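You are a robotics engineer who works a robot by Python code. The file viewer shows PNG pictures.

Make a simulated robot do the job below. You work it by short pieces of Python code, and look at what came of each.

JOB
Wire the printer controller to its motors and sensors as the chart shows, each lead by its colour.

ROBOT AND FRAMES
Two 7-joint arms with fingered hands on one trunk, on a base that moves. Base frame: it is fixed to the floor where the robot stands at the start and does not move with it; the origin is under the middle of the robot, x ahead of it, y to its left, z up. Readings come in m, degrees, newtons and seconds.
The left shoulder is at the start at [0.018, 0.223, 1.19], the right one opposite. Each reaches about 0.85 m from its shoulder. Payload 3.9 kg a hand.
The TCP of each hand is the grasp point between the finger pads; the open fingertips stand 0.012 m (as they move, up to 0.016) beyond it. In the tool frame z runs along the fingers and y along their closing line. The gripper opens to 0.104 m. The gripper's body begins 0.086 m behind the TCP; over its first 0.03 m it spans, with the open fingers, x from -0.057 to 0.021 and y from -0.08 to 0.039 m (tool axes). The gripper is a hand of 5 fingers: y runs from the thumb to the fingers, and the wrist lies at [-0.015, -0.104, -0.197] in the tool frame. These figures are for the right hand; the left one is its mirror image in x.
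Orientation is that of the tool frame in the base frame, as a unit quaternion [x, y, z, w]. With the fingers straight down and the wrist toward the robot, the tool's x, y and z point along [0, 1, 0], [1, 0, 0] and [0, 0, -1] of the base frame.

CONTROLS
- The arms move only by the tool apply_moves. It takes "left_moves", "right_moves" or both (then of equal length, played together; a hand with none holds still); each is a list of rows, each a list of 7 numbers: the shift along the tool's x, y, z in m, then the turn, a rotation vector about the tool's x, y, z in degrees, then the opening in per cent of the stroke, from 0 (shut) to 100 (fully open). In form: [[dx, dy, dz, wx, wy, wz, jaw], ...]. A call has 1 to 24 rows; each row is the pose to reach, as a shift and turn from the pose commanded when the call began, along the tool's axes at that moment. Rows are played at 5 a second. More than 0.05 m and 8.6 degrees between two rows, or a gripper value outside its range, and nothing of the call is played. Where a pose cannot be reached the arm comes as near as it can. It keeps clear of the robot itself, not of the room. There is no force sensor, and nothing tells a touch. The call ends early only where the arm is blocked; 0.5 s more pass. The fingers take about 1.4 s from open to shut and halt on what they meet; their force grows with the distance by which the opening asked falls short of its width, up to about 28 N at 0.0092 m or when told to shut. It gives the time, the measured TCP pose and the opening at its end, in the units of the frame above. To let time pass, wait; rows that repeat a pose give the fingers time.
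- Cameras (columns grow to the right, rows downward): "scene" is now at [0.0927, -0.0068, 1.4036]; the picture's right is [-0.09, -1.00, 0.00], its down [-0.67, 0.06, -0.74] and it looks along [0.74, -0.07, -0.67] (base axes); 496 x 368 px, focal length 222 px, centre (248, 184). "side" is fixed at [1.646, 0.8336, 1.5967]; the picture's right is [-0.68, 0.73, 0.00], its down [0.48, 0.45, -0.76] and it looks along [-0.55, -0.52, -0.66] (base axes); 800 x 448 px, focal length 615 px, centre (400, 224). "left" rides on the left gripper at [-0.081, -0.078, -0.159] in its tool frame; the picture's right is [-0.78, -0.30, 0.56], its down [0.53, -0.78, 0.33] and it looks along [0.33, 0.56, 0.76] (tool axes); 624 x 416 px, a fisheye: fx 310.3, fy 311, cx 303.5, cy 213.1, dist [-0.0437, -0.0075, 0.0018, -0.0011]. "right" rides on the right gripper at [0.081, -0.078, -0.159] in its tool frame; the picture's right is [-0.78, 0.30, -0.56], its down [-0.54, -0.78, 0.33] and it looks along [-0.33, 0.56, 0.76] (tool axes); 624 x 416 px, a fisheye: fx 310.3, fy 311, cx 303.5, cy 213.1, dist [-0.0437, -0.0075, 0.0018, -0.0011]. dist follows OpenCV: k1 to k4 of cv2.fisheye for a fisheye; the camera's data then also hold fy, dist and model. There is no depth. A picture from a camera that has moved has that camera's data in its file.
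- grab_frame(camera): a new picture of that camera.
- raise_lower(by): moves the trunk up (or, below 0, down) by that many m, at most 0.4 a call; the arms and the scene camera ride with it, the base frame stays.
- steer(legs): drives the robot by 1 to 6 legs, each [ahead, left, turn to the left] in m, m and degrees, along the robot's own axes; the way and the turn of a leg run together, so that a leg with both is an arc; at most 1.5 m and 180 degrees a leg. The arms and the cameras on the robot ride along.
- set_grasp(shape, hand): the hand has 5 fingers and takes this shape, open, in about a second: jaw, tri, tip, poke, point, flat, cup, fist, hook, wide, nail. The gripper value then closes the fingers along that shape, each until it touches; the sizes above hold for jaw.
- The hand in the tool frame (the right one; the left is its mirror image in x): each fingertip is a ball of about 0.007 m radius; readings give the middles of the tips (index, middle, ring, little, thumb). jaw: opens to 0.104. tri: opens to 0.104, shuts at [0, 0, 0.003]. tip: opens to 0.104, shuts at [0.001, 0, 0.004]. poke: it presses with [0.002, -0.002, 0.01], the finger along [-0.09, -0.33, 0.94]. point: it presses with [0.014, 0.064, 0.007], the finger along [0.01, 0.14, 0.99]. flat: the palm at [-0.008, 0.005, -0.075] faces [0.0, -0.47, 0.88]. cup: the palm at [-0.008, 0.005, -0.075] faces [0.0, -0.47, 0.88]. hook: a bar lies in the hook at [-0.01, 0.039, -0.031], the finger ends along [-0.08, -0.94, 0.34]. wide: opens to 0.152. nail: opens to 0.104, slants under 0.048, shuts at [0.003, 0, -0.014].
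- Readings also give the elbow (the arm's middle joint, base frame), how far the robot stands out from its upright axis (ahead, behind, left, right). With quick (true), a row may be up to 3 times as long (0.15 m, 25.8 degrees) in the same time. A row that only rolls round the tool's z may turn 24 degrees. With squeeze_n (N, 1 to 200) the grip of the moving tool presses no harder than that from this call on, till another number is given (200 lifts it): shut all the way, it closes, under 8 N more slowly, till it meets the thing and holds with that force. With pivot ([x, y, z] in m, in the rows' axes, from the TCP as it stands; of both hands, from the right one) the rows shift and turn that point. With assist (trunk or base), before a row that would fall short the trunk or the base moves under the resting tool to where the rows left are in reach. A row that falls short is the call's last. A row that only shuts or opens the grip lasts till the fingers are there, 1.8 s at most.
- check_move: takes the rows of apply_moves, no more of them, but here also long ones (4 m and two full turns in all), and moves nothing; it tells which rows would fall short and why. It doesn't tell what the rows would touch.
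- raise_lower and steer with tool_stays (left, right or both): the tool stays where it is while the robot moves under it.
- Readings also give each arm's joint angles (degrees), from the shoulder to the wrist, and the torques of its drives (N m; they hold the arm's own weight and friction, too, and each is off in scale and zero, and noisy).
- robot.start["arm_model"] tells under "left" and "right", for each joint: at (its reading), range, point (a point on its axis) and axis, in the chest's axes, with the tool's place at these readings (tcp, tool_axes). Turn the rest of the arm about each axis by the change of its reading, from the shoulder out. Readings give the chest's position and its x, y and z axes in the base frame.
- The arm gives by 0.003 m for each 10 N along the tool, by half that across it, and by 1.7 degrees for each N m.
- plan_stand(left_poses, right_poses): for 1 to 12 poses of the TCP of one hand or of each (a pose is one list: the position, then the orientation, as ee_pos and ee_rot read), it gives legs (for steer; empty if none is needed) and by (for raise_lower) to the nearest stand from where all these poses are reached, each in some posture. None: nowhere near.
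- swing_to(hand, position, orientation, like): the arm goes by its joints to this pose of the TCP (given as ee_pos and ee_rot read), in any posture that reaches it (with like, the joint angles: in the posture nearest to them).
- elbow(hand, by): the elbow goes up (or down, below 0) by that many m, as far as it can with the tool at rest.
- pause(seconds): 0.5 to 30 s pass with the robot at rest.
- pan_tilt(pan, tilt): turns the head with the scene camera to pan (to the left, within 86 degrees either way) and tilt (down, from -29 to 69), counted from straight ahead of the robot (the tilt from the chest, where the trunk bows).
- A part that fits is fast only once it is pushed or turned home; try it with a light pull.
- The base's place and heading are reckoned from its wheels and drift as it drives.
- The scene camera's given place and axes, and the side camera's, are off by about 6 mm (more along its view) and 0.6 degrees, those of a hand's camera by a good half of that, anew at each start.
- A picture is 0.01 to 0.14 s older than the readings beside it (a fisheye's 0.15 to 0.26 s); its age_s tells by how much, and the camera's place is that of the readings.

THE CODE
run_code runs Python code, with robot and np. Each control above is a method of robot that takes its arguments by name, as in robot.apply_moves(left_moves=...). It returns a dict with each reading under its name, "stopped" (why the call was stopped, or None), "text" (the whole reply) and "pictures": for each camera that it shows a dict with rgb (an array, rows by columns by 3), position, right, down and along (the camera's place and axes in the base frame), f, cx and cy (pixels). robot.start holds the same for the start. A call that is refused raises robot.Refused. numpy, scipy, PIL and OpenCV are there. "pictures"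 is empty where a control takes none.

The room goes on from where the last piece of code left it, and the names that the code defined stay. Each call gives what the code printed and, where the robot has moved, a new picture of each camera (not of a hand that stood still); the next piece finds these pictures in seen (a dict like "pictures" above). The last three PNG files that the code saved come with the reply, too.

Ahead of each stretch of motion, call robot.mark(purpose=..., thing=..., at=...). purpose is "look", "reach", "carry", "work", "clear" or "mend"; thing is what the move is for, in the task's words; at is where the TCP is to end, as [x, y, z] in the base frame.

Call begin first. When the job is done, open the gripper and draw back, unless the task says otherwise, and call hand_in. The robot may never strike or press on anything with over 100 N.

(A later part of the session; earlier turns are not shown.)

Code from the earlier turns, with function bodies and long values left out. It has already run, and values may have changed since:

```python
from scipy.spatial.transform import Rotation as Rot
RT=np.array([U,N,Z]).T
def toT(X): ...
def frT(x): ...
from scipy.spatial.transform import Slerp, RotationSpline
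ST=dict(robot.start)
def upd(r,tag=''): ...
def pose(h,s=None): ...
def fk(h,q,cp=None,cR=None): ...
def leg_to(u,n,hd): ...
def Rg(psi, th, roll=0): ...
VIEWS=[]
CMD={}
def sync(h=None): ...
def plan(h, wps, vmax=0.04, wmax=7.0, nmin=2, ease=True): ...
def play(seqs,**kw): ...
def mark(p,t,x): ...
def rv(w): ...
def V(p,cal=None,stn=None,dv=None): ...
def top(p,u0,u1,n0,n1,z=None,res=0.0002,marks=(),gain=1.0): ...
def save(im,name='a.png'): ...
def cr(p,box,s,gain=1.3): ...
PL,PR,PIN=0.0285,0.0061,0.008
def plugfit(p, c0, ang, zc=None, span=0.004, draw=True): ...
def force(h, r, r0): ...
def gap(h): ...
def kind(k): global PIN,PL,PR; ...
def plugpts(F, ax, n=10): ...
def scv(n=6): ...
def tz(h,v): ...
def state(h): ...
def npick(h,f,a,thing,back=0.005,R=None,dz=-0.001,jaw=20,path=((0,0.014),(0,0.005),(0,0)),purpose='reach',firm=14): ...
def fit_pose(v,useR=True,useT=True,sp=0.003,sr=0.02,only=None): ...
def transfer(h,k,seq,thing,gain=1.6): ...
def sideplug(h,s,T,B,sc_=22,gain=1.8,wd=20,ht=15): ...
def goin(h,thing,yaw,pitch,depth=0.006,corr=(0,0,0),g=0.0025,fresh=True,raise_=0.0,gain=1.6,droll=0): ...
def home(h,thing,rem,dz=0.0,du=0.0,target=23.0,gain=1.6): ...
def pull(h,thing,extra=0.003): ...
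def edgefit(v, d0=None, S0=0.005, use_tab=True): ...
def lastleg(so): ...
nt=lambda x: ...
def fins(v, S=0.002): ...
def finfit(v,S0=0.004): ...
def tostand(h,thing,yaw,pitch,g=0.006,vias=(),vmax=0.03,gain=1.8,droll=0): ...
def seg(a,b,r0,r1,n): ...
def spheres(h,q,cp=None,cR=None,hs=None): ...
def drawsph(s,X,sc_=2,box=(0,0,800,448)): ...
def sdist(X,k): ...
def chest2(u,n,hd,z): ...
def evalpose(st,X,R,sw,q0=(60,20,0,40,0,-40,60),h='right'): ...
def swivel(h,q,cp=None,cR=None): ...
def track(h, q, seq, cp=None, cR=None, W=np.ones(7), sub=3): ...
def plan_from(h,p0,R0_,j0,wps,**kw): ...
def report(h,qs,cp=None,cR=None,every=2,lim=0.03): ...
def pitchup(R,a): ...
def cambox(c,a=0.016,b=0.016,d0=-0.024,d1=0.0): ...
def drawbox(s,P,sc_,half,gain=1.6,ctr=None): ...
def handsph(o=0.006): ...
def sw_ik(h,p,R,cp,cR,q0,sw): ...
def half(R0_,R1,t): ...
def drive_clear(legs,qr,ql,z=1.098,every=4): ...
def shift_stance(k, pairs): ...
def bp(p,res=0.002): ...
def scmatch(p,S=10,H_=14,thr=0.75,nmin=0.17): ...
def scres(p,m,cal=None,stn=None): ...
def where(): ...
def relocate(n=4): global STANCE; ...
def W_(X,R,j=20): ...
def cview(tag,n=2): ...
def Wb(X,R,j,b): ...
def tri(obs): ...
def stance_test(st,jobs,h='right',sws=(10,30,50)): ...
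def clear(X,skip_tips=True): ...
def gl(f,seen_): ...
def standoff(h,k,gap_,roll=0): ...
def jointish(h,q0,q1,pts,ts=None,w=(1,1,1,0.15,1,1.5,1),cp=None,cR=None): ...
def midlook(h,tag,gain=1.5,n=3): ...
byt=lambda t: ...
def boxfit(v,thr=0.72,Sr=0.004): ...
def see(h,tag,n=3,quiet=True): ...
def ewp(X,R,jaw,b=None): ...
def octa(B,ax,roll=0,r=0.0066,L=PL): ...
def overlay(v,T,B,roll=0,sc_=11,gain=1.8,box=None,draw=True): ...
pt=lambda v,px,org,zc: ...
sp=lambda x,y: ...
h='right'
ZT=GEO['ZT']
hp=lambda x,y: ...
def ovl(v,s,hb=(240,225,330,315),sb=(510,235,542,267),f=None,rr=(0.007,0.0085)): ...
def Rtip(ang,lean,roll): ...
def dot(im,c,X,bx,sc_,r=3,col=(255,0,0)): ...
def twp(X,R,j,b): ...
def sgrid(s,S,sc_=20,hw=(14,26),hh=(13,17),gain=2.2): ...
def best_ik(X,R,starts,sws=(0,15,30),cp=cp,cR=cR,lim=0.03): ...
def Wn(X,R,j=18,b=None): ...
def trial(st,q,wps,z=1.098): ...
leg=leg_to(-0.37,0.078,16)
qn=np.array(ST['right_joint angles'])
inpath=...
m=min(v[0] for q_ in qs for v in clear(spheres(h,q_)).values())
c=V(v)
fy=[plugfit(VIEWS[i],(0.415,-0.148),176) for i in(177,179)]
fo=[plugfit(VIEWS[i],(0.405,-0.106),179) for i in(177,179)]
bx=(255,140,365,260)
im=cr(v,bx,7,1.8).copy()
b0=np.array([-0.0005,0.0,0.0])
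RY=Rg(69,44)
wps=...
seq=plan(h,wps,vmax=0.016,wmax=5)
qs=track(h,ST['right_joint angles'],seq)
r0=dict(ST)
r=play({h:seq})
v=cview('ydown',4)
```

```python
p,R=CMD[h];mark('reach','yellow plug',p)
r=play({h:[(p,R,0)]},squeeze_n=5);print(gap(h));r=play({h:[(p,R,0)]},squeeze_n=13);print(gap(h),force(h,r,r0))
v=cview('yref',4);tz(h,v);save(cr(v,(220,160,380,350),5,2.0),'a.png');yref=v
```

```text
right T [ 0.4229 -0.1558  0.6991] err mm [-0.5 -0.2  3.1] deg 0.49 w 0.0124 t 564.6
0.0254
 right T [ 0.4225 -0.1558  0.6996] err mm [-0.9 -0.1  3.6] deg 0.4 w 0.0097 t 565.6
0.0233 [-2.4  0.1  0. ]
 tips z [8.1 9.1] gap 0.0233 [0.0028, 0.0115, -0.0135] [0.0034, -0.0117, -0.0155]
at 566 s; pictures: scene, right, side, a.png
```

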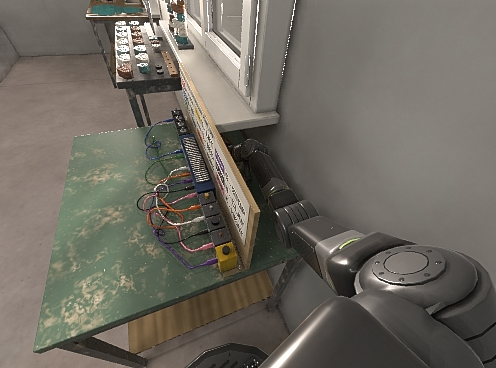

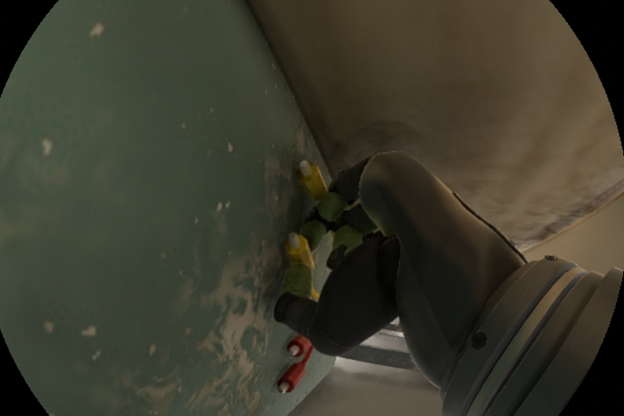

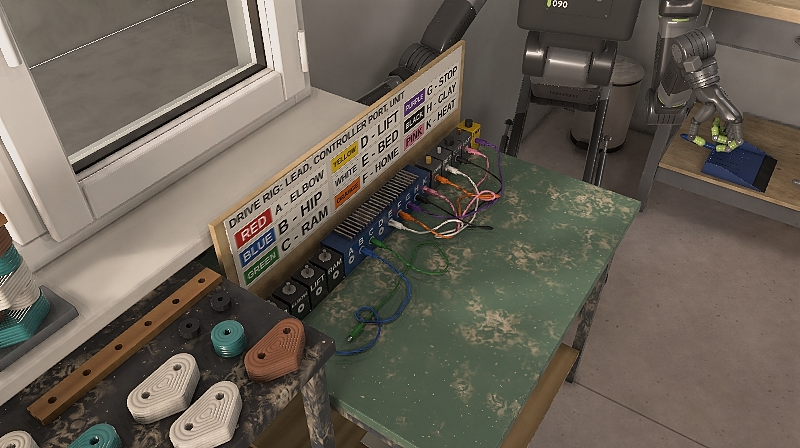

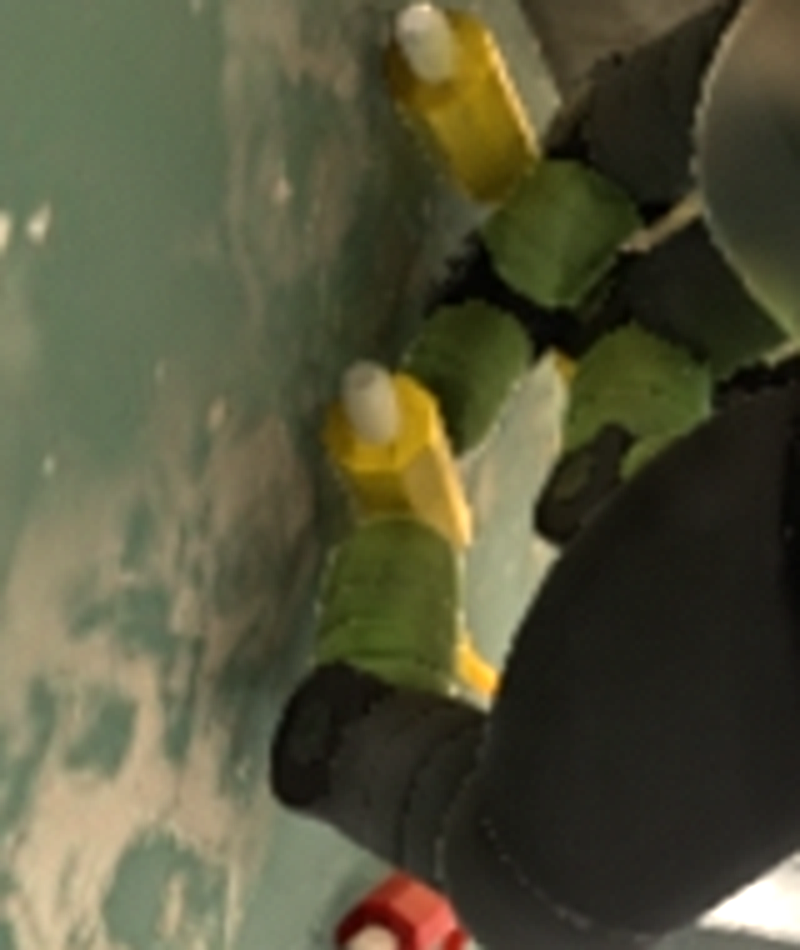

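```python
wps=[Wn((0.408,-0.154,ZT+0.019),Rg(69,45),0,b0),Wn((0.37,-0.162,ZT+0.028),Rg(65,47),0,b0),Wn((0.28,-0.172,ZT+0.035),Rg(58,47),0,b0),Wn((0.20,-0.176,0.765),Rg(56,47),0,b0)]
seq=plan(h,wps,vmax=0.025,wmax=5);qs=track(h,ST['right_joint angles'],seq);report(h,qs,every=3,lim=0.03)
mark('carry','yellow lead',seq[-1][0]);r=play({h:seq});print(gap(h))
v=cview('yout',4);save(cr(v,(200,140,400,380),4,2.0),'a.png');sc=scv(6);save(cr(sc,(190,110,290,230),8,2.0),'b.png')
```

```text
0 [ 0.42 -0.16  0.7 ] [45, 21, 8, 50, 46, -45, -102] sw 13 el [-0.04 -0.19  0.87] {'board': (0.013, 'idx'), 'sill': (0.022, 'wrist')}
  3 [ 0.36 -0.17  0.72] [29, 20, 11, 76, 35, -49, -86] sw 15 el [-0.1  -0.2   0.82] {'board': (0.024, 'idx')}
  6 [ 0.3  -0.18  0.73] [17, 16, 16, 95, 26, -53, -76] sw 14 el [-0.17 -0.2   0.79] {'board': (0.028, 'idx')}
  9 [ 0.23 -0.18  0.75] [8, 13, 19, 111, 23, -60, -71] sw 14 el [-0.22 -0.2   0.78] {}
  11 [ 0.21 -0.18  0.76] [5, 13, 20, 116, 23, -62, -70] sw 15 el [-0.23 -0.2   0.78] {}
 right T [ 0.2084 -0.184   0.7587] err mm [-2.2 -1.8  1.4] deg 0.25 w 0.0083 t 568.9
0.0228
at 569 s; pictures: scene, right, side, a.png, b.png
```

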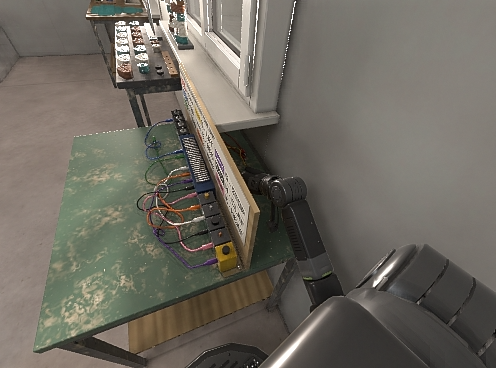

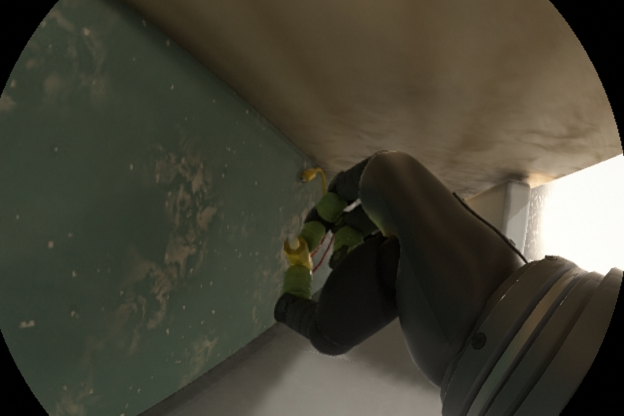

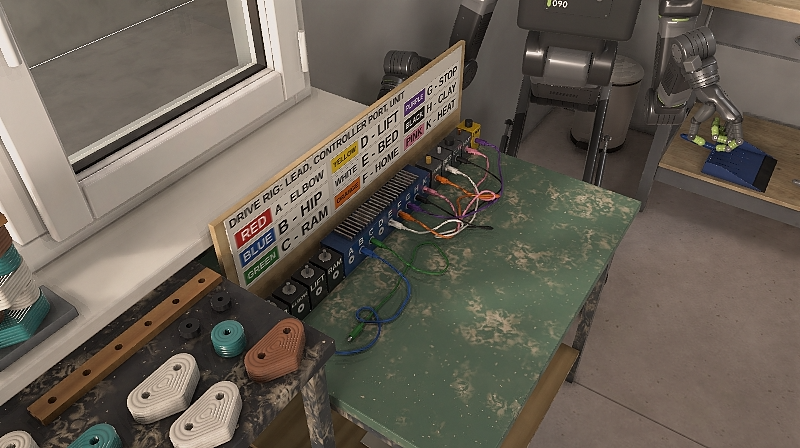

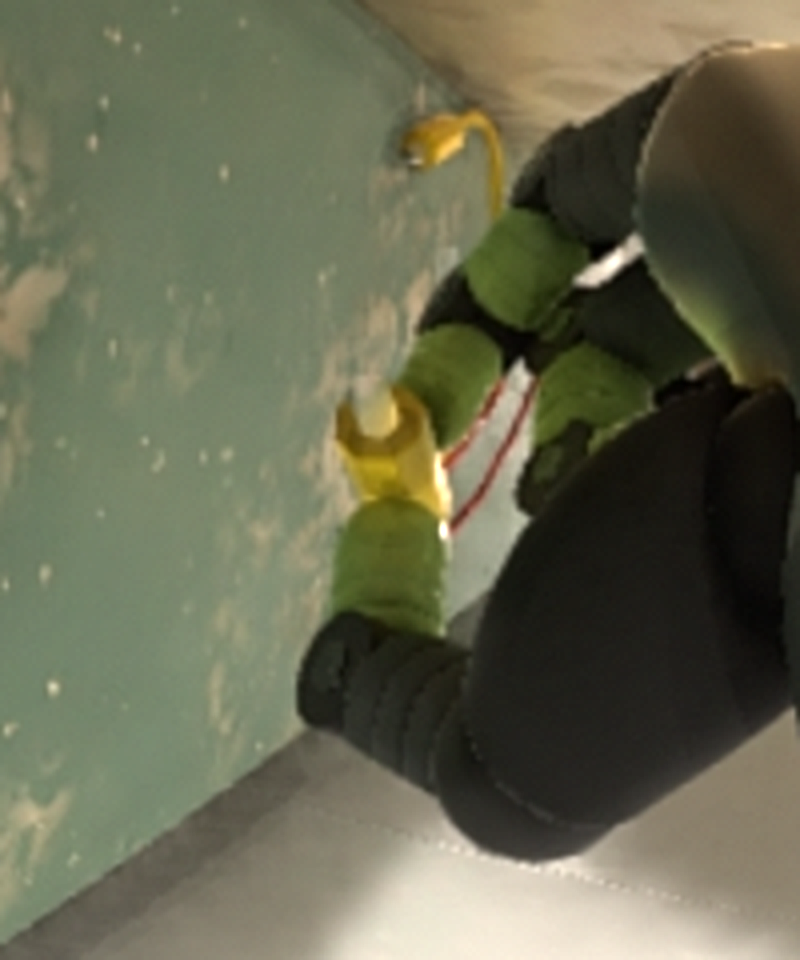

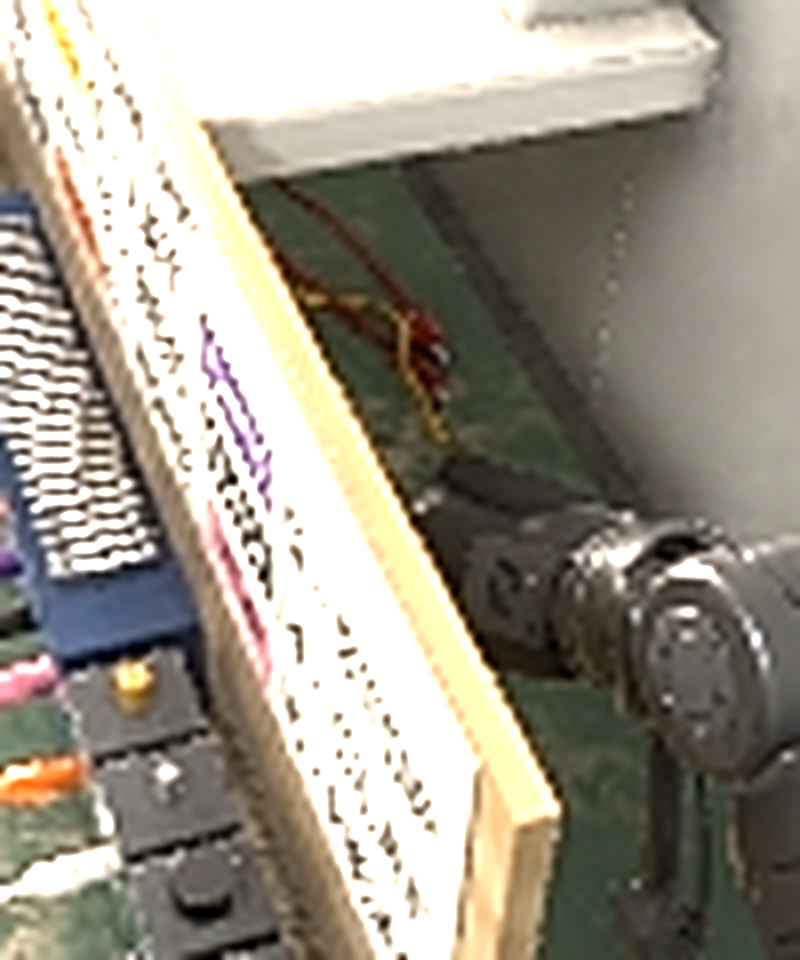

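```python
wps=[Wn((0.185,-0.176,0.86),pitchup(Rg(54,47),6),0,b0),Wn((0.17,-0.172,0.98),pitchup(Rg(52,47),15),0,b0),Wn((0.16,-0.165,1.12),pitchup(Rg(50,47),24),0,b0)]
seq=plan(h,wps,vmax=0.035,wmax=6);qs=track(h,ST['right_joint angles'],seq);report(h,qs,every=2,lim=0.04)
m=min(v[0] for q_ in qs for v in clear(spheres(h,q_)).values());print(m,np.array(qs).min(0).round(),np.array(qs).max(0).round())
```

```text
0 [ 0.21 -0.18  0.77] [6, 12, 21, 117, 23, -63, -71] sw 13 el [-0.23 -0.19  0.78] {'board': (0.031, 'idx')}
  2 [ 0.2  -0.18  0.83] [7, 13, 22, 126, 22, -70, -68] sw 12 el [-0.22 -0.2   0.78] {'board': (0.031, 'idx')}
  4 [ 0.19 -0.18  0.89] [11, 14, 23, 133, 21, -76, -64] sw 11 el [-0.2  -0.2   0.78] {'board': (0.029, 'idx')}
  6 [ 0.18 -0.18  0.96] [18, 16, 23, 139, 20, -84, -61] sw 10 el [-0.16 -0.2   0.79] {'wall': (0.037, 'ua5'), 'board': (0.033, 'idx')}
  8 [ 0.18 -0.18  1.02] [27, 20, 22, 142, 20, -92, -58] sw 9 el [-0.11 -0.21  0.82] {'wall': (0.033, 'ua5')}
  10 [ 0.17 -0.17  1.09] [40, 23, 18, 143, 19, -100, -55] sw 8 el [-0.06 -0.21  0.86] {'wall': (0.029, 'ua5')}
  12 [ 0.17 -0.17  1.12] [46, 25, 16, 142, 19, -103, -53] sw 8 el [-0.03 -0.21  0.88] {'wall': (0.029, 'ua5')}
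0.027 [   6.   12.   16.  117.   19. -103.  -71.] [ 46.  25.  23. 143.  23. -63. -53.]
at 569 s; pictures: none, as the robot has not moved
```

```python
wps=[Wn((0.196,-0.176,0.86),pitchup(Rg(54,47),6),0,b0),Wn((0.195,-0.170,0.98),pitchup(Rg(52,47),15),0,b0),Wn((0.19,-0.16,1.12),pitchup(Rg(50,47),24),0,b0)]
seq=plan(h,wps,vmax=0.035,wmax=6);qs=track(h,ST['right_joint angles'],seq)
m=min(v[0] for q_ in qs for v in clear(spheres(h,q_)).values());print(m,np.array(qs).min(0).round(),np.array(qs).max(0).round())
assert m>0.02
mark('carry','yellow lead',seq[-1][0]);r=play({h:seq});print(gap(h),np.round(ST['right_joint angles']))
v=cview('yup',3);save(cr(v,(200,140,400,380),4,1.3),'a.png');sc=scv(6);save(cr(sc,(190,40,310,250),5,1.7),'b.png')
```

```text
0.027 [  6.  12.  14. 117.  16. -99. -71.] [ 47.  23.  22. 137.  23. -63. -56.]
 right T [ 0.1998 -0.1687  1.1166] err mm [-2.4 -1.4 -0.2] deg 0.13 w 0.0082 t 571.8
0.0228 [ 47.  23.  14. 137.  16. -99. -55.]
at 573 s; pictures: scene, right, side, a.png, b.png
```

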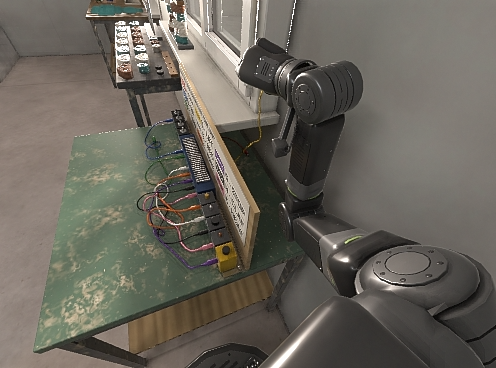

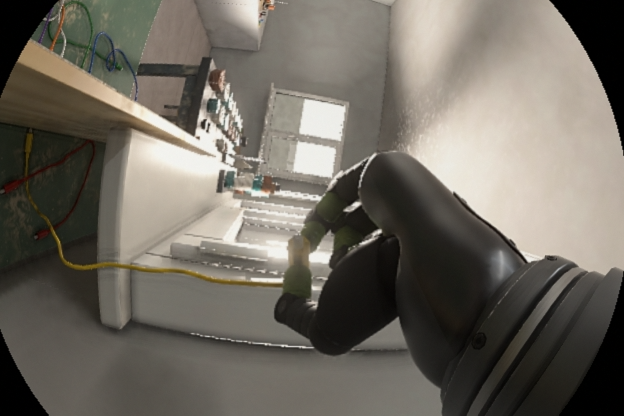

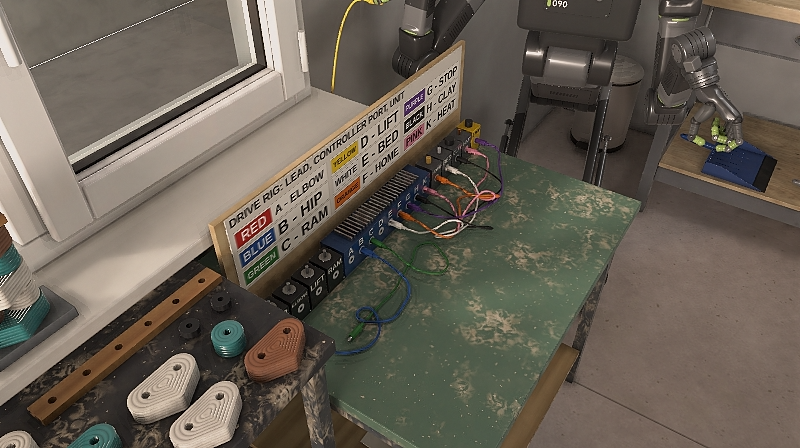

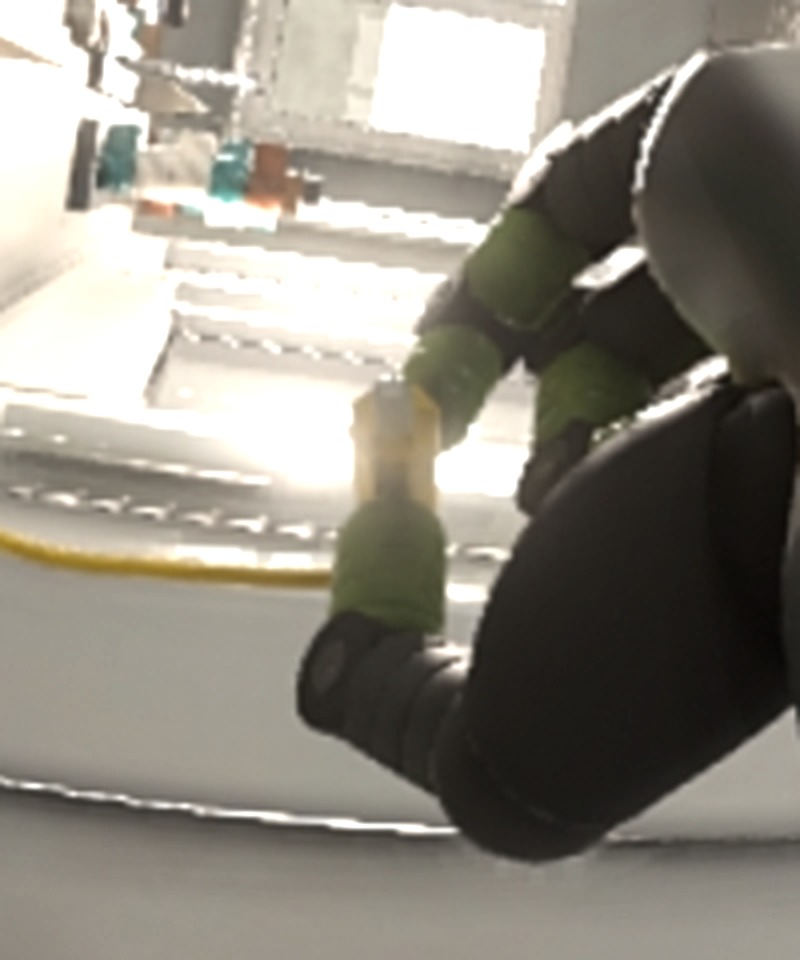

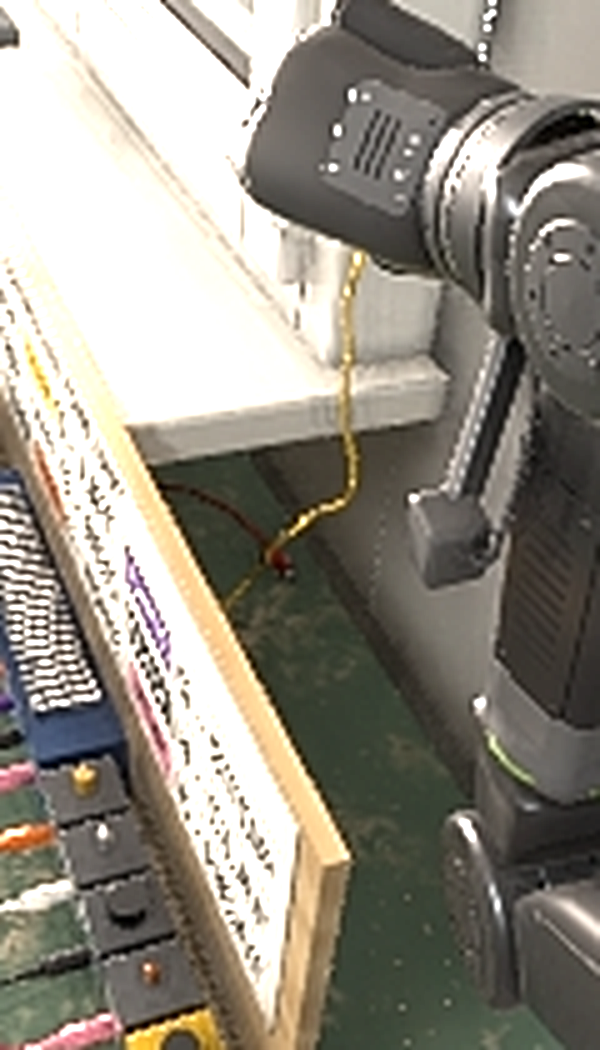

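```python
v=cview('yup',8);save(np.hstack([cr(v,(0,105,130,290),5,2.4),np.pad(top(v,0.28,0.62,-0.29,-0.07,z=ZT+0.005,res=0.0004,gain=2.6),((0,375),(0,0),(0,0)))[:925]]),'a.png')
qT=np.array([116,8,-29,77,-17,-74,100.]);qn=np.array(ST['right_joint angles'])
qM=np.array([110,14,-12,93,-25,-78,77.]);print(toT(fk(h,qM)[0]),toT(fk(h,qT)[0]))
```

```text
[ 0.1678 -0.1133  1.5995] [0.2045 0.0598 1.6097]
at 573 s; pictures: a.png
```

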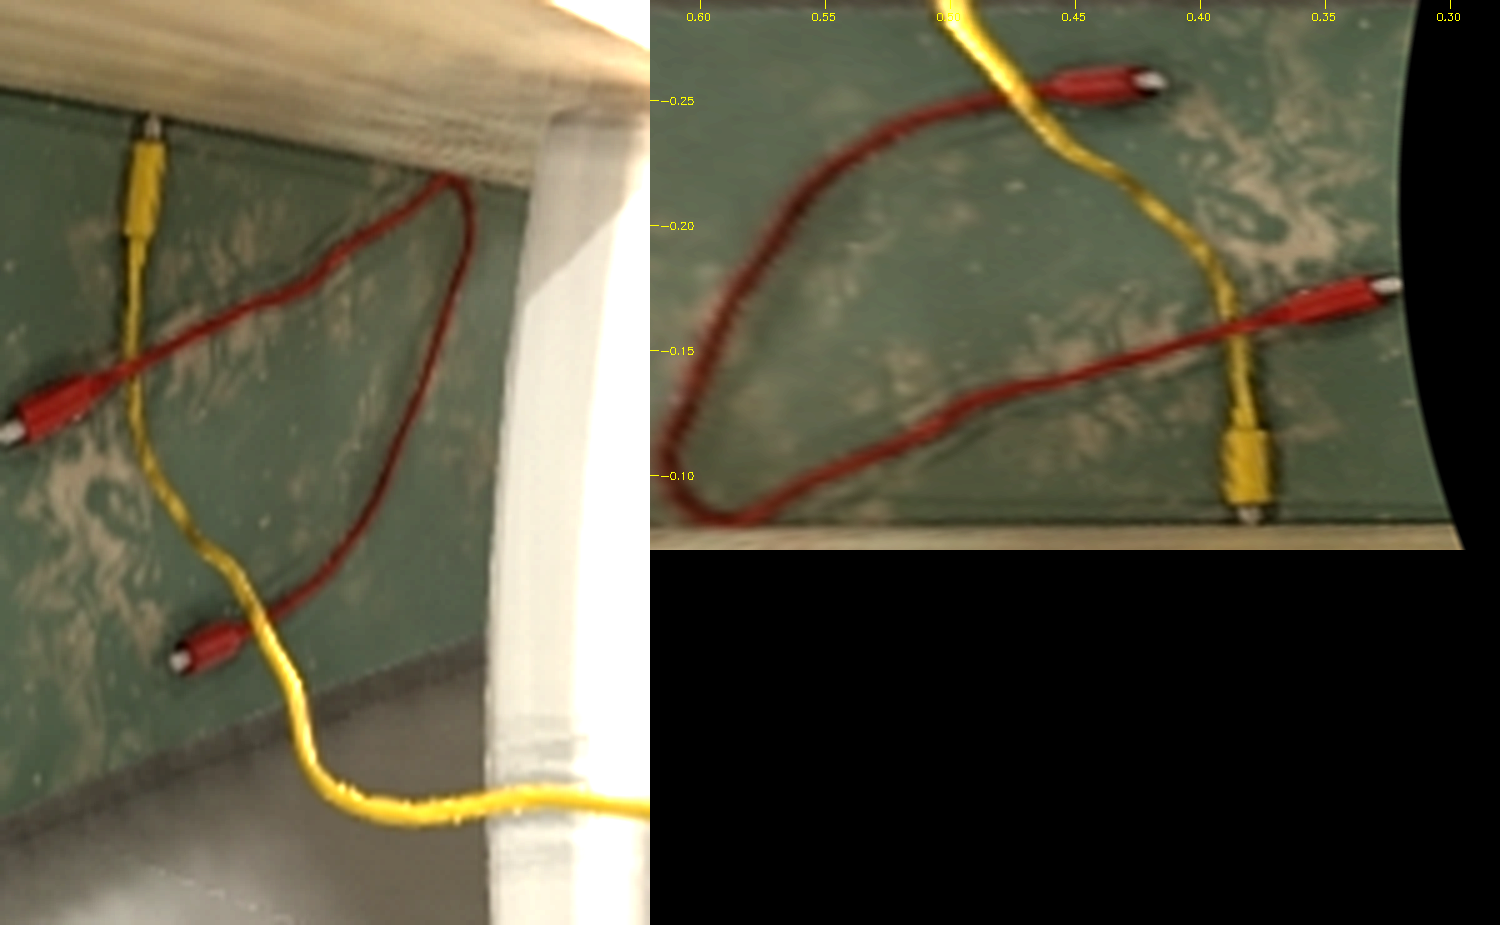

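```python
pts_=[[0.2,-0.155,1.22],[0.195,-0.15,1.33],[0.185,-0.14,1.45]]
def tryq(qM,ts,show=False):
    mids=jointish(h,qn,qM,pts_,ts=ts);pM,RM,_=fk(h,qM);wps=mids+[(pM,RM,0)];seq=plan(h,wps,vmax=0.04,wmax=8.3);qs=track(h,qn,seq)
    if show: report(h,qs,every=2,lim=0.06)
    print(len(seq),qs[-1].round(),round(swivel(h,qs[-1])),min(v[0] for q_ in qs for v in clear(spheres(h,q_)).values()),np.array(qs).min(0).round(),np.array(qs).max(0).round());return seq,qs
seq,qs=tryq(qM,[0.15,0.42,0.72],True)
seq2=plan_from(h,seq[-1],[(*fk(h,qT)[:2],0)]) if False else None
```

```text
0 [ 0.2  -0.17  1.13] [49, 23, 14, 136, 16, -99, -54] sw 7 el [-0.02 -0.19  0.89] {'wall': (0.046, 'ua5'), 'board': (0.05, 'ua4')}
  2 [ 0.2  -0.16  1.19] [58, 19, 13, 135, 11, -98, -46] sw 1 el [ 0.01 -0.16  0.92] {'board': (0.021, 'ua4')}
  4 [ 0.2  -0.15  1.25] [65, 14, 13, 134, 4, -94, -38] sw -5 el [ 0.03 -0.13  0.95] {'board': (-0.007, 'ua4')}
  6 [ 0.2  -0.15  1.29] [72, 8, 14, 131, -3, -91, -28] sw -11 el [ 0.04 -0.09  0.98] {'board': (-0.039, 'ua5')}
  8 [ 0.19 -0.15  1.33] [78, 3, 15, 128, -10, -88, -19] sw -17 el [ 0.04 -0.06  1.01] {'board': (-0.018, 'ua5')}
  10 [ 0.19 -0.15  1.38] [84, -2, 16, 124, -15, -82, -8] sw -23 el [ 0.04 -0.03  1.05] {'board': (0.022, 'ua5')}
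  12 [ 0.19 -0.14  1.43] [91, -8, 18, 119, -23, -76, 4] sw -27 el [0.04 0.   1.08] {'board': (0.058, 'ua4')}
  14 [ 0.18 -0.13  1.49] [99, -13, 19, 111, -31, -69, 19] sw -31 el [0.02 0.03 1.13] {}
  16 [ 0.17 -0.12  1.56] [108, -17, 21, 100, -40, -61, 36] sw -32 el [0.   0.04 1.18] {}
  18 [ 0.17 -0.11  1.6 ] [113, -18, 23, 93, -45, -57, 46] sw -32 el [-0.01  0.05  1.2 ] {}
19 [113. -18.  23.  93. -45. -57.  46.] -32 -0.039 [ 49. -18.  13.  93. -45. -99. -54.] [113.  23.  23. 136.  16. -57.  46.]
at 573 s; pictures: none, as the robot has not moved
```

```python
wpsA=[Wn((0.19,-0.158,1.24),pitchup(Rg(50,47),29),0,b0),Wn((0.185,-0.155,1.37),pitchup(Rg(50,47),34),0,b0)]
wpsB=[Wn((0.178,-0.15,1.50),pitchup(Rg(50,47),41),0,b0),Wn((0.17,-0.13,1.595),pitchup(Rg(52,47),48),0,b0),Wn((0.175,-0.04,1.61),pitchup(Rg(60,47),50),0,b0),Wn((0.18,0.04,1.61),pitchup(Rg(68,47),52),0,b0)]
seq=plan(h,wpsA,vmax=0.035,wmax=6);seqB=plan_from(h,*seq[-1],wpsB,vmax=0.035,wmax=6);qs=track(h,qn,seq+seqB);report(h,qs,every=2,lim=0.05)
m=min(v[0] for q_ in qs for v in clear(spheres(h,q_)).values());print(m,np.array(qs).min(0).round(),np.array(qs).max(0).round())
assert m>0.02
mark('carry','yellow lead',seq[-1][0]);r=play({h:seq});print(gap(h),np.round(ST['right_joint angles']))
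v=cview('yup2',3);sc=scv(6);save(np.hstack([cr(sc,(190,20,310,230),4.4,1.7)[:920],cr(v,(0,105,130,290),5,2.0)[:920]]),'b.png')
```

```text
0 [ 0.2  -0.17  1.13] [49, 24, 14, 136, 16, -100, -55] sw 8 el [-0.02 -0.2   0.89] {'wall': (0.04, 'ua5')}
  2 [ 0.2  -0.17  1.18] [60, 26, 10, 132, 17, -104, -55] sw 7 el [ 0.01 -0.2   0.94] {'wall': (0.04, 'ua5'), 'board': (0.049, 'ua4')}
  4 [ 0.2  -0.17  1.25] [72, 27, 6, 127, 17, -107, -55] sw 6 el [ 0.04 -0.19  0.99] {'wall': (0.044, 'ua5')}
  6 [ 0.2  -0.16  1.31] [83, 27, 2, 120, 16, -108, -55] sw 5 el [ 0.05 -0.19  1.05] {'wall': (0.049, 'ua5')}
  8 [ 0.2  -0.16  1.36] [92, 26, -1, 113, 16, -108, -56] sw 4 el [ 0.06 -0.18  1.1 ] {}
  10 [ 0.2  -0.16  1.38] [96, 26, -2, 110, 15, -107, -57] sw 4 el [ 0.06 -0.18  1.11] {}
  12 [ 0.19 -0.16  1.44] [105, 24, -5, 101, 14, -104, -58] sw 3 el [ 0.05 -0.17  1.16] {}
  14 [ 0.19 -0.16  1.51] [115, 22, -8, 91, 13, -99, -60] sw 2 el [ 0.04 -0.17  1.21] {}
  16 [ 0.18 -0.15  1.58] [124, 19, -11, 79, 12, -91, -62] sw 2 el [ 0.02 -0.15  1.26] {}
  18 [ 0.18 -0.1   1.61] [127, 15, -13, 72, 12, -86, -63] sw 9 el [ 0.01 -0.13  1.28] {}
  20 [ 0.19 -0.03  1.61] [127, 10, -16, 69, 13, -82, -64] sw 19 el [ 0.   -0.1   1.28] {}
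  22 [0.19 0.03 1.61] [127, 6, -17, 67, 14, -79, -65] sw 25 el [ 0.   -0.08  1.28] {}
  23 [0.19 0.04 1.61] [127, 5, -18, 66, 14, -78, -66] sw 26 el [ 0.   -0.08  1.28] {}
0.04 [  49.    5.  -18.   66.   12. -108.  -66.] [128.  27.  14. 136.  17. -78. -55.]
 right T [ 0.1938 -0.1619  1.3695] err mm [-3.9  0.4  0.6] deg 0.21 w 0.0001 t 576.7
0.0106 [  94.   27.   -2.  112.   16. -108.  -56.]
at 577 s; pictures: scene, right, side, b.png
```

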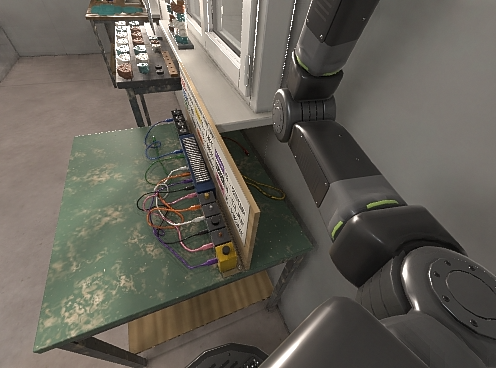

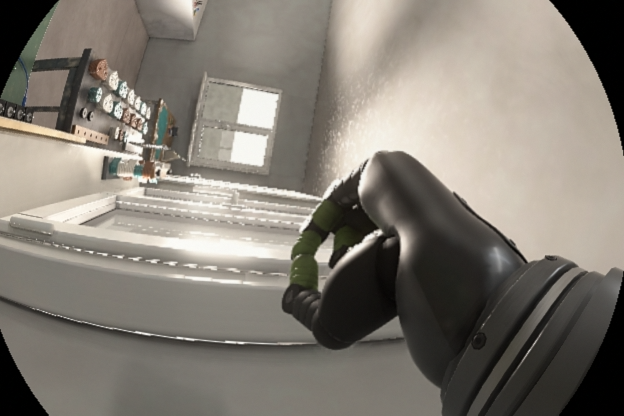

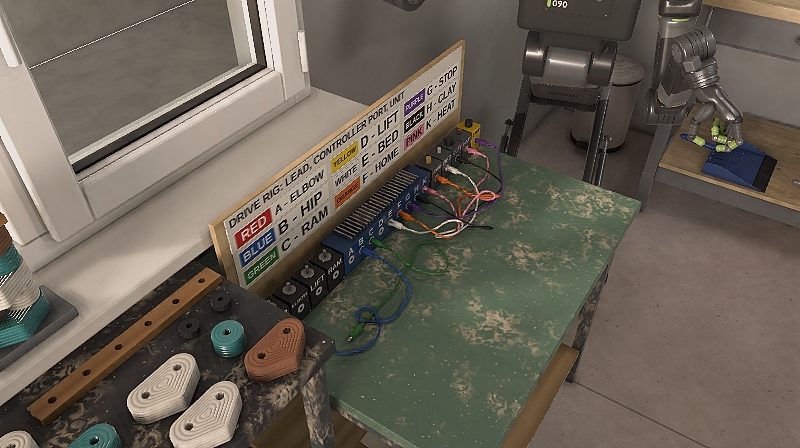

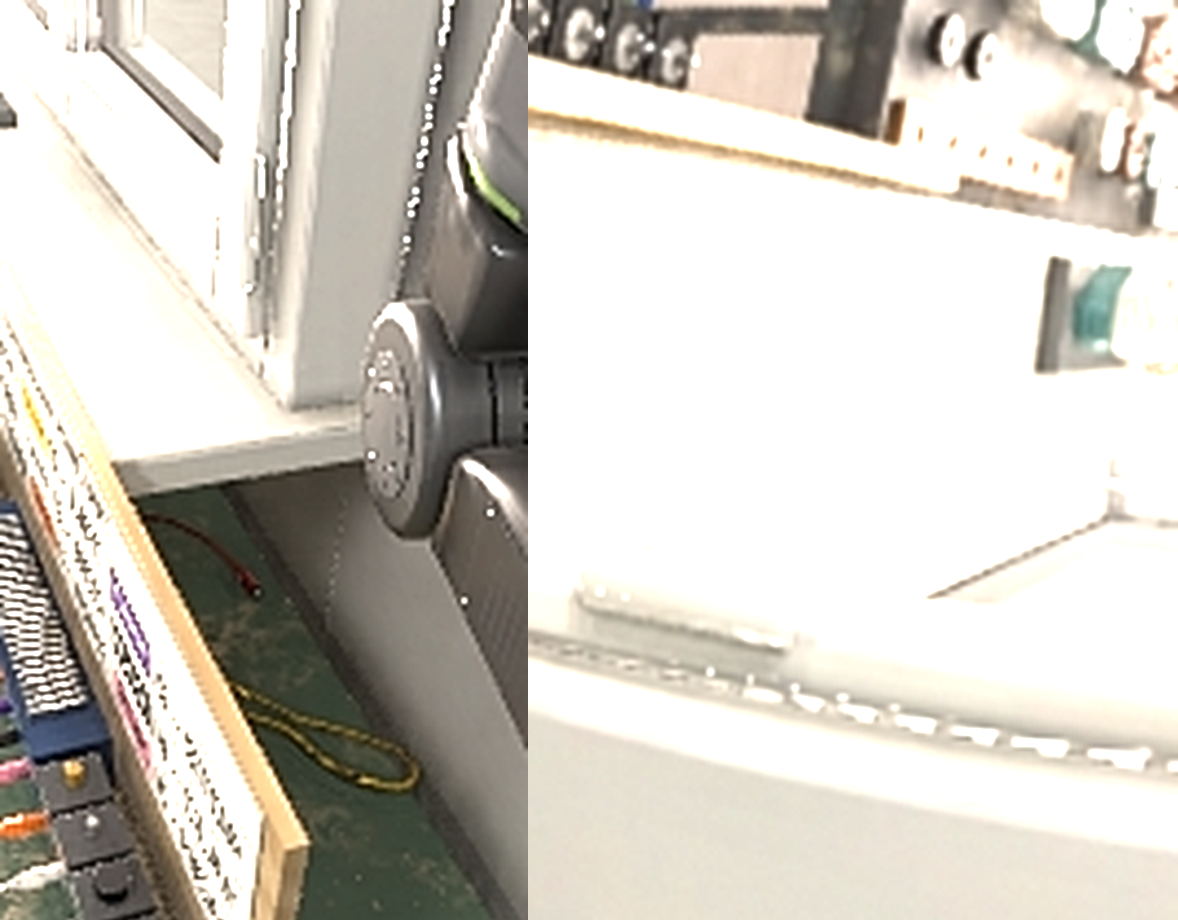

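```python
qn=np.array(ST['right_joint angles']);RP=Rg(-70,-28)
def Rmix(psi,th,a): return pitchup(Rg(psi,th),a)
wE=Wn((0.20,-0.15,1.27),pitchup(RP,52),20,b0);qE,e=sw_ik(h,wE[0],wE[1],None,None,[60,18,0,125,-22,-83,79],5);print(qE.round(),e)
mids=jointish(h,qn,qE,[[0.2,-0.155,1.36],[0.2,-0.15,1.33],[0.2,-0.15,1.30]],ts=[0.25,0.5,0.75])
wps=[(p,R_,15) for p,R_,_ in mids]+[wE];seq=plan(h,wps,vmax=0.04,wmax=8.3);qs=track(h,qn,seq);report(h,qs,every=3,lim=0.06)
for sw in(-5,0,8):
    q_,e=sw_ik(h,wE[0],wE[1],None,None,qE,sw);print(sw,q_.round(),toT(fk(h,q_)[2][3]))
    sq=plan_from(h,*wE,[Wn((0.17,-0.175,1.1),pitchup(RP,34),20,b0),Wn((0.16,-0.185,0.92),pitchup(RP,16),20,b0),Wn((0.2,-0.185,0.76),RP,20,b0),Wn((0.3,-0.18,0.705),RP,20,b0)]);q2=track(h,q_,sq)
    out={}
    for i,x in enumerate(q2):
        for k,v_ in clear(spheres(h,x)).items():
            if v_[0]<out.get(k,(0.05,))[0]: out[k]=(*v_,i)
    print('  ',out,round(swivel(h,q2[-1])),np.array(q2).min(0).round(),np.array(q2).max(0).round())
```

```text
[  68.   11.    1.  128.  -33. -100.   69.] 1.3322676295501878e-13
  0 [ 0.2  -0.16  1.37] [94, 26, -2, 112, 15, -108, -53] sw 4 el [ 0.06 -0.18  1.1 ] {'wall': (0.055, 'ua5')}
  3 [ 0.2  -0.16  1.36] [92, 20, 1, 114, 4, -106, -37] sw 0 el [ 0.06 -0.15  1.09] {}
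  6 [ 0.2  -0.15  1.35] [89, 14, 5, 117, -7, -104, -21] sw -4 el [ 0.06 -0.12  1.08] {'board': (0.053, 'ua5')}
  9 [ 0.2  -0.15  1.33] [84, 7, 8, 122, -18, -100, -4] sw -9 el [ 0.06 -0.08  1.05] {'board': (0.015, 'ua5')}
  12 [ 0.2  -0.15  1.31] [79, 0, 11, 126, -29, -95, 14] sw -14 el [ 0.04 -0.04  1.02] {'board': (-0.008, 'ua5')}
  15 [ 0.2  -0.15  1.28] [74, -9, 14, 128, -38, -88, 33] sw -20 el [0.02 0.   0.99] {'board': (-0.004, 'ua4')}
  18 [ 0.21 -0.15  1.27] [72, -15, 16, 128, -44, -83, 48] sw -25 el [-0.    0.03  0.98] {'board': (0.01, 'ua4')}
-5 [ 69.   2.   6. 128. -37. -95.  61.] [ 0.025  -0.059   0.9607]
   {'board': (-0.063, 'ua5', 3), 'boxes': (0.009, 'ua5', 5), 'wall': (0.043, 'fing', 9), 'table': (0.024, 'fing', 18), 'sill': (0.03, 'cam', 18)} -9 [  16.   -5.    6.   84.  -37. -102.   56.] [ 67.   2.  20. 142. -30. -67.  77.]
0 [ 68.   6.   3. 128. -35. -98.  65.] [ 0.0292 -0.0824  0.9598]
   {'board': (-0.049, 'ua5', 0), 'boxes': (0.021, 'fa1', 18), 'wall': (0.043, 'fing', 9), 'table': (0.024, 'fing', 18), 'sill': (0.03, 'cam', 18)} -3 [  15.   -1.    4.   84.  -35. -104.   60.] [ 67.   6.  17. 142. -28. -69.  80.]
8 [  68.   13.   -1.  128.  -31. -102.   71.] [ 0.0336 -0.1201  0.9621]
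   {'board': (-0.011, 'ua4', 0), 'wall': (0.043, 'fing', 9), 'boxes': (0.04, 'fa1', 18), 'table': (0.024, 'fing', 18), 'sill': (0.03, 'cam', 18)} 5 [  13.    7.   -0.   84.  -31. -109.   68.] [ 66.  14.  12. 142. -24. -72.  86.]
at 577 s; pictures: none, as the robot has not moved
```

```python
WR=np.array([-0.015,-0.104,-0.197]);p0,R0=CMD[h];_,_,pts0=fk(h,qn);fa=R0.T@(pts0[6]-pts0[5]);fa/=np.linalg.norm(fa);print('flange axis in tool',fa.round(3),toT(pts0[5]),(R0.T@(pts0[5]-p0)).round(3));WR=R0.T@(pts0[5]-p0)
RP=Rg(-70,-28);wE=Wn((0.21,-0.175,1.13),pitchup(RP,34),20,b0)
def turnpath(Wc,el,az,hold_=1.0):
    # wrist at Wc, flange axis at elevation el / azimuth az while the hand rolls about it
    a=RT@np.array([np.cos(np.radians(el))*np.cos(np.radians(az)),np.cos(np.radians(el))*np.sin(np.radians(az)),np.sin(np.radians(el))])
    def al(R):
        f=R@fa;w=np.cross(f,a);return rv(w/np.linalg.norm(w)*np.arccos(f@a))@R
    Ra,Rb=al(R0),al(wE[1]);sl=Slerp([0,1],Rot.from_matrix([Ra,Rb]));out=[]
    for t in(0.12,0.37,0.63,0.88):
        R=sl(t).as_matrix();out.append((frT(Wc)-R@WR,R,15))
    return out+[wE]
res=[]
for Wc,el,az in[((0.10,-0.14,1.42),-30,0),((0.17,-0.12,1.40),-42,0),((0.21,-0.10,1.36),-52,0),((0.22,-0.06,1.33),-58,0),((0.17,-0.05,1.40),-42,-15),((0.17,-0.12,1.40),-42,20)]:
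    wps=turnpath(Wc,el,az);seq=plan(h,wps,vmax=0.045,wmax=8.3);qs=track(h,qn,seq,sub=1);out={}
    for i,x in enumerate(qs):
        for k,v_ in clear(spheres(h,x)).items():
            if v_[0]<out.get(k,(0.05,))[0]: out[k]=(*v_,i)
    print(Wc,el,az,len(seq),[round(swivel(h,x)) for x in qs[::3]],round(swivel(h,qs[-1])),out,np.array(qs).min(0).round(),np.array(qs).max(0).round())
```

```text
flange axis in tool [-0.001  0.6    0.8  ] [-0.0269 -0.1578  1.3952] [-0.016 -0.107 -0.199]
(0.1, -0.14, 1.42) -30 0 25 [6, 7, 3, -4, -11, -19, -23, -17, -13] -13 {'frame': (0.049, 'fing', 11), 'board': (-0.05, 'fa0', 24), 'boxes': (0.035, 'ua5', 24)} [  54.   -2.   -5.   83.  -36. -115.  -55.] [100.  26.  17. 132.  16. -97.  53.]
(0.17, -0.12, 1.4) -42 0 26 [6, 10, 8, 2, -5, -11, -18, -15, -8] -8 {'frame': (0.035, 'fing', 16), 'board': (-0.061, 'ua5', 23), 'boxes': (0.035, 'ua5', 25)} [  53.    2.   -7.   69.  -34. -115.  -55.] [ 100.   26.   15.  132.   16. -100.   58.]
(0.21, -0.1, 1.36) -52 0 28 [6, 12, 11, 5, 0, -6, -13, -16, -9, -4] -4 {'frame': (0.047, 'fing', 18), 'board': (-0.062, 'ua5', 24), 'boxes': (0.042, 'ua5', 27)} [  52.    2.   -8.   64.  -32. -115.  -55.] [  96.   26.   14.  132.   16. -102.   61.]
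(0.22, -0.06, 1.33) -58 0 30 [7, 14, 16, 10, 6, 0, -7, -14, -12, -5] -3 {'board': (-0.057, 'ua5', 26), 'boxes': (0.043, 'ua5', 29)} [  52.   -1.  -11.   64.  -32. -115.  -55.] [  94.   26.   13.  132.   15. -102.   62.]
(0.17, -0.05, 1.4) -42 -15 27 [7, 17, 17, 12, 6, 0, -7, -8, -5] -4 {'board': (-0.058, 'ua5', 23), 'boxes': (0.04, 'ua5', 26)} [  52.    1.  -15.   67.  -34. -115.  -55.] [  99.   26.   11.  132.   15. -102.   60.]
(0.17, -0.12, 1.4) -42 20 28 [5, 6, 2, -4, -10, -16, -24, -23, -14, -7] -7 {'board': (-0.06, 'ua5', 26), 'boxes': (0.036, 'ua5', 27)} [  53.   -1.   -3.   68.  -34. -115.  -55.] [ 100.   26.   20.  132.   18. -100.   58.]
at 577 s; pictures: none, as the robot has not moved
```

```python
def minclear(qs,lim=0.05,cp=None,cR=None):
    out={}
    for i,x in enumerate(qs):
        for k,v_ in clear(spheres(h,x,cp,cR)).items():
            if v_[0]<out.get(k,(lim,))[0]: out[k]=(*v_,i)
    return out
wps=turnpath((0.185,-0.07,1.37),-44,0);wA_=wps[:2];wB_=wps[2:]+[Wn((0.19,-0.185,0.99),pitchup(RP,20),20,b0)]
sA=plan(h,wA_,vmax=0.045,wmax=8.3);qa=track(h,qn,sA);print(len(sA),swivel(h,qa[-1]),minclear(qa),np.array(qa).min(0).round())
for sw in(22,26,30):
    q_,e=sw_ik(h,sA[-1][0],sA[-1][1],None,None,qa[-1],sw);sB=plan_from(h,*sA[-1],wB_,vmax=0.045,wmax=8.3);qb=track(h,q_,sB,sub=1)
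    print(sw,'dz',round(fk(h,q_)[2][3][2]-fk(h,qa[-1])[2][3][2],4),len(sB),[round(swivel(h,x)) for x in qb[::3]],round(swivel(h,qb[-1])),minclear([q_]+qb),np.array(qb).min(0).round(),np.array(qb).max(0).round())
```

```text
13 2.4698750791758943 {} [  90.   10.   -9.   66.   -3. -113.  -55.]
22 dz 0.0104 20 [21, 16, 9, 4, 11, 17, 18] 18 {'board': (0.006, 'ua5', 13), 'wall': (0.026, 'ua5', 20)} [  29.   11.  -18.   69.  -19. -115.    7.] [  95.   24.    6.  136.   16. -108.   82.]
26 dz 0.0146 20 [25, 20, 13, 8, 16, 22, 24] 24 {'board': (0.023, 'ua5', 12), 'wall': (0.001, 'ua5', 19)} [  29.   13.  -21.   69.  -16. -115.    9.] [  95.   29.    3.  136.   20. -109.   87.]
30 dz 0.0193 20 [29, 24, 18, 13, 21, 28, 30] 30 {'board': (0.039, 'ua5', 12), 'wall': (-0.025, 'ua5', 19)} [  29.   16.  -25.   69.  -12. -115.   12.] [  96.   34.    0.  136.   24. -110.   93.]
at 577 s; pictures: none, as the robot has not moved
```

```python
wps=turnpath((0.185,-0.05,1.37),-44,0);wA_=wps[:1];wE=Wn((0.21,-0.185,1.13),pitchup(RP,34),20,b0);wB_=wps[1:4]+[wE,Wn((0.19,-0.185,0.99),pitchup(RP,20),20,b0)]
sA=plan(h,wA_,vmax=0.045,wmax=8.3);qa=track(h,qn,sA);print(len(sA),swivel(h,qa[-1]),minclear(qa),np.array(qa).min(0).round(),toT(sA[-1][0]))
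for sw in(28,33,38):
    q_,e=sw_ik(h,sA[-1][0],sA[-1][1],None,None,qa[-1],sw);sB=plan_from(h,*sA[-1],wB_,vmax=0.045,wmax=8.3);qb=track(h,q_,sB,sub=1)
    print(sw,'dz',round(fk(h,q_)[2][3][2]-fk(h,qa[-1])[2][3][2],4),len(sB),[round(swivel(h,x)) for x in qb[::3]],round(swivel(h,qb[-1])),minclear([q_]+qb),np.array(qb).min(0).round(),np.array(qb).max(0).round())
```

```text
8 12.132749423320988 {} [  92.   13.  -10.   72.    5. -114.  -54.] [ 0.3214 -0.0644  1.1902]
28 dz 0.0137 25 [27, 22, 16, 10, 3, 4, 10, 13, 13] 13 {'board': (-0.009, 'ua5', 17), 'wall': (0.043, 'fing', 21)} [  30.    7.  -23.   68.  -22. -115.  -24.] [  96.   21.    8.  136.   21. -106.   77.]
33 dz 0.0201 25 [32, 27, 22, 16, 9, 9, 16, 20, 20] 20 {'board': (0.01, 'ua5', 17), 'wall': (0.016, 'ua5', 24)} [  29.   10.  -28.   68.  -17. -115.  -21.] [  97.   27.    5.  136.   26. -109.   84.]
38 dz 0.0274 25 [37, 33, 27, 22, 15, 15, 23, 27, 28] 28 {'board': (0.033, 'ua5', 17), 'wall': (-0.019, 'ua5', 24)} [  29.   14.  -33.   68.  -13. -115.  -18.] [  99.   33.    1.  136.   31. -108.   91.]
at 577 s; pictures: none, as the robot has not moved
```

```python
mark('mend','yellow lead',frT([0.19,-0.185,0.99]));r=play({h:sA});upd(robot.elbow(hand=h,by=0.021),'elbow');qn=np.array(ST['right_joint angles']);print(qn.round(),swivel(h,qn))
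for n1,n2,u1 in[(-0.185,-0.185,0.21),(-0.2,-0.185,0.21),(-0.2,-0.175,0.23),(-0.21,-0.18,0.19)]:
    wB_=wps[1:4]+[Wn((u1,n1,1.13),pitchup(RP,34),20,b0),Wn((0.2,n2,0.97),pitchup(RP,18),20,b0)];sB=plan(h,wB_,vmax=0.045,wmax=8.3);qb=track(h,qn,sB,sub=1)
    print(n1,n2,u1,len(sB),[round(swivel(h,x)) for x in qb[::3]],round(swivel(h,qb[-1])),minclear(qb),np.array(qb).min(0).round(),np.array(qb).max(0).round())
```

```text
right T [ 0.3179 -0.0651  1.1919] err mm [-3.5 -0.7  1.7] deg 0.25 w 0.0151 t 579.6
[  96.   23.  -25.   72.   24. -110.  -26.] 29.811955492932228
-0.185 -0.185 0.21 25 [29, 24, 18, 12, 5, 7, 13, 16, 16] 16 {'board': (-0.004, 'ua5', 16), 'wall': (0.037, 'ua5', 23)} [  28.    8.  -25.   68.  -20. -115.  -23.] [  96.   23.    6.  135.   23. -105.   80.]
-0.2 -0.185 0.21 25 [29, 24, 18, 12, 5, 7, 12, 14, 15] 15 {'board': (0.0, 'ua5', 16), 'wall': (0.029, 'fing', 19)} [  28.    8.  -25.   69.  -20. -115.  -23.] [  96.   24.    8.  135.   23. -105.   80.]
-0.2 -0.175 0.23 25 [29, 24, 18, 12, 5, 6, 12, 15, 15] 15 {'board': (0.001, 'ua5', 16), 'wall': (0.028, 'fing', 19)} [  29.    8.  -25.   68.  -21. -114.  -23.] [  96.   24.    7.  133.   23. -104.   80.]
-0.21 -0.18 0.19 26 [29, 24, 18, 12, 5, 6, 9, 11, 13] 13 {'board': (0.0, 'ua5', 16), 'wall': (0.018, 'fing', 20)} [  29.    8.  -25.   69.  -22. -115.  -23.] [  96.   23.   11.  137.   23. -104.   78.]
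at 581 s; pictures: scene, right, side
```

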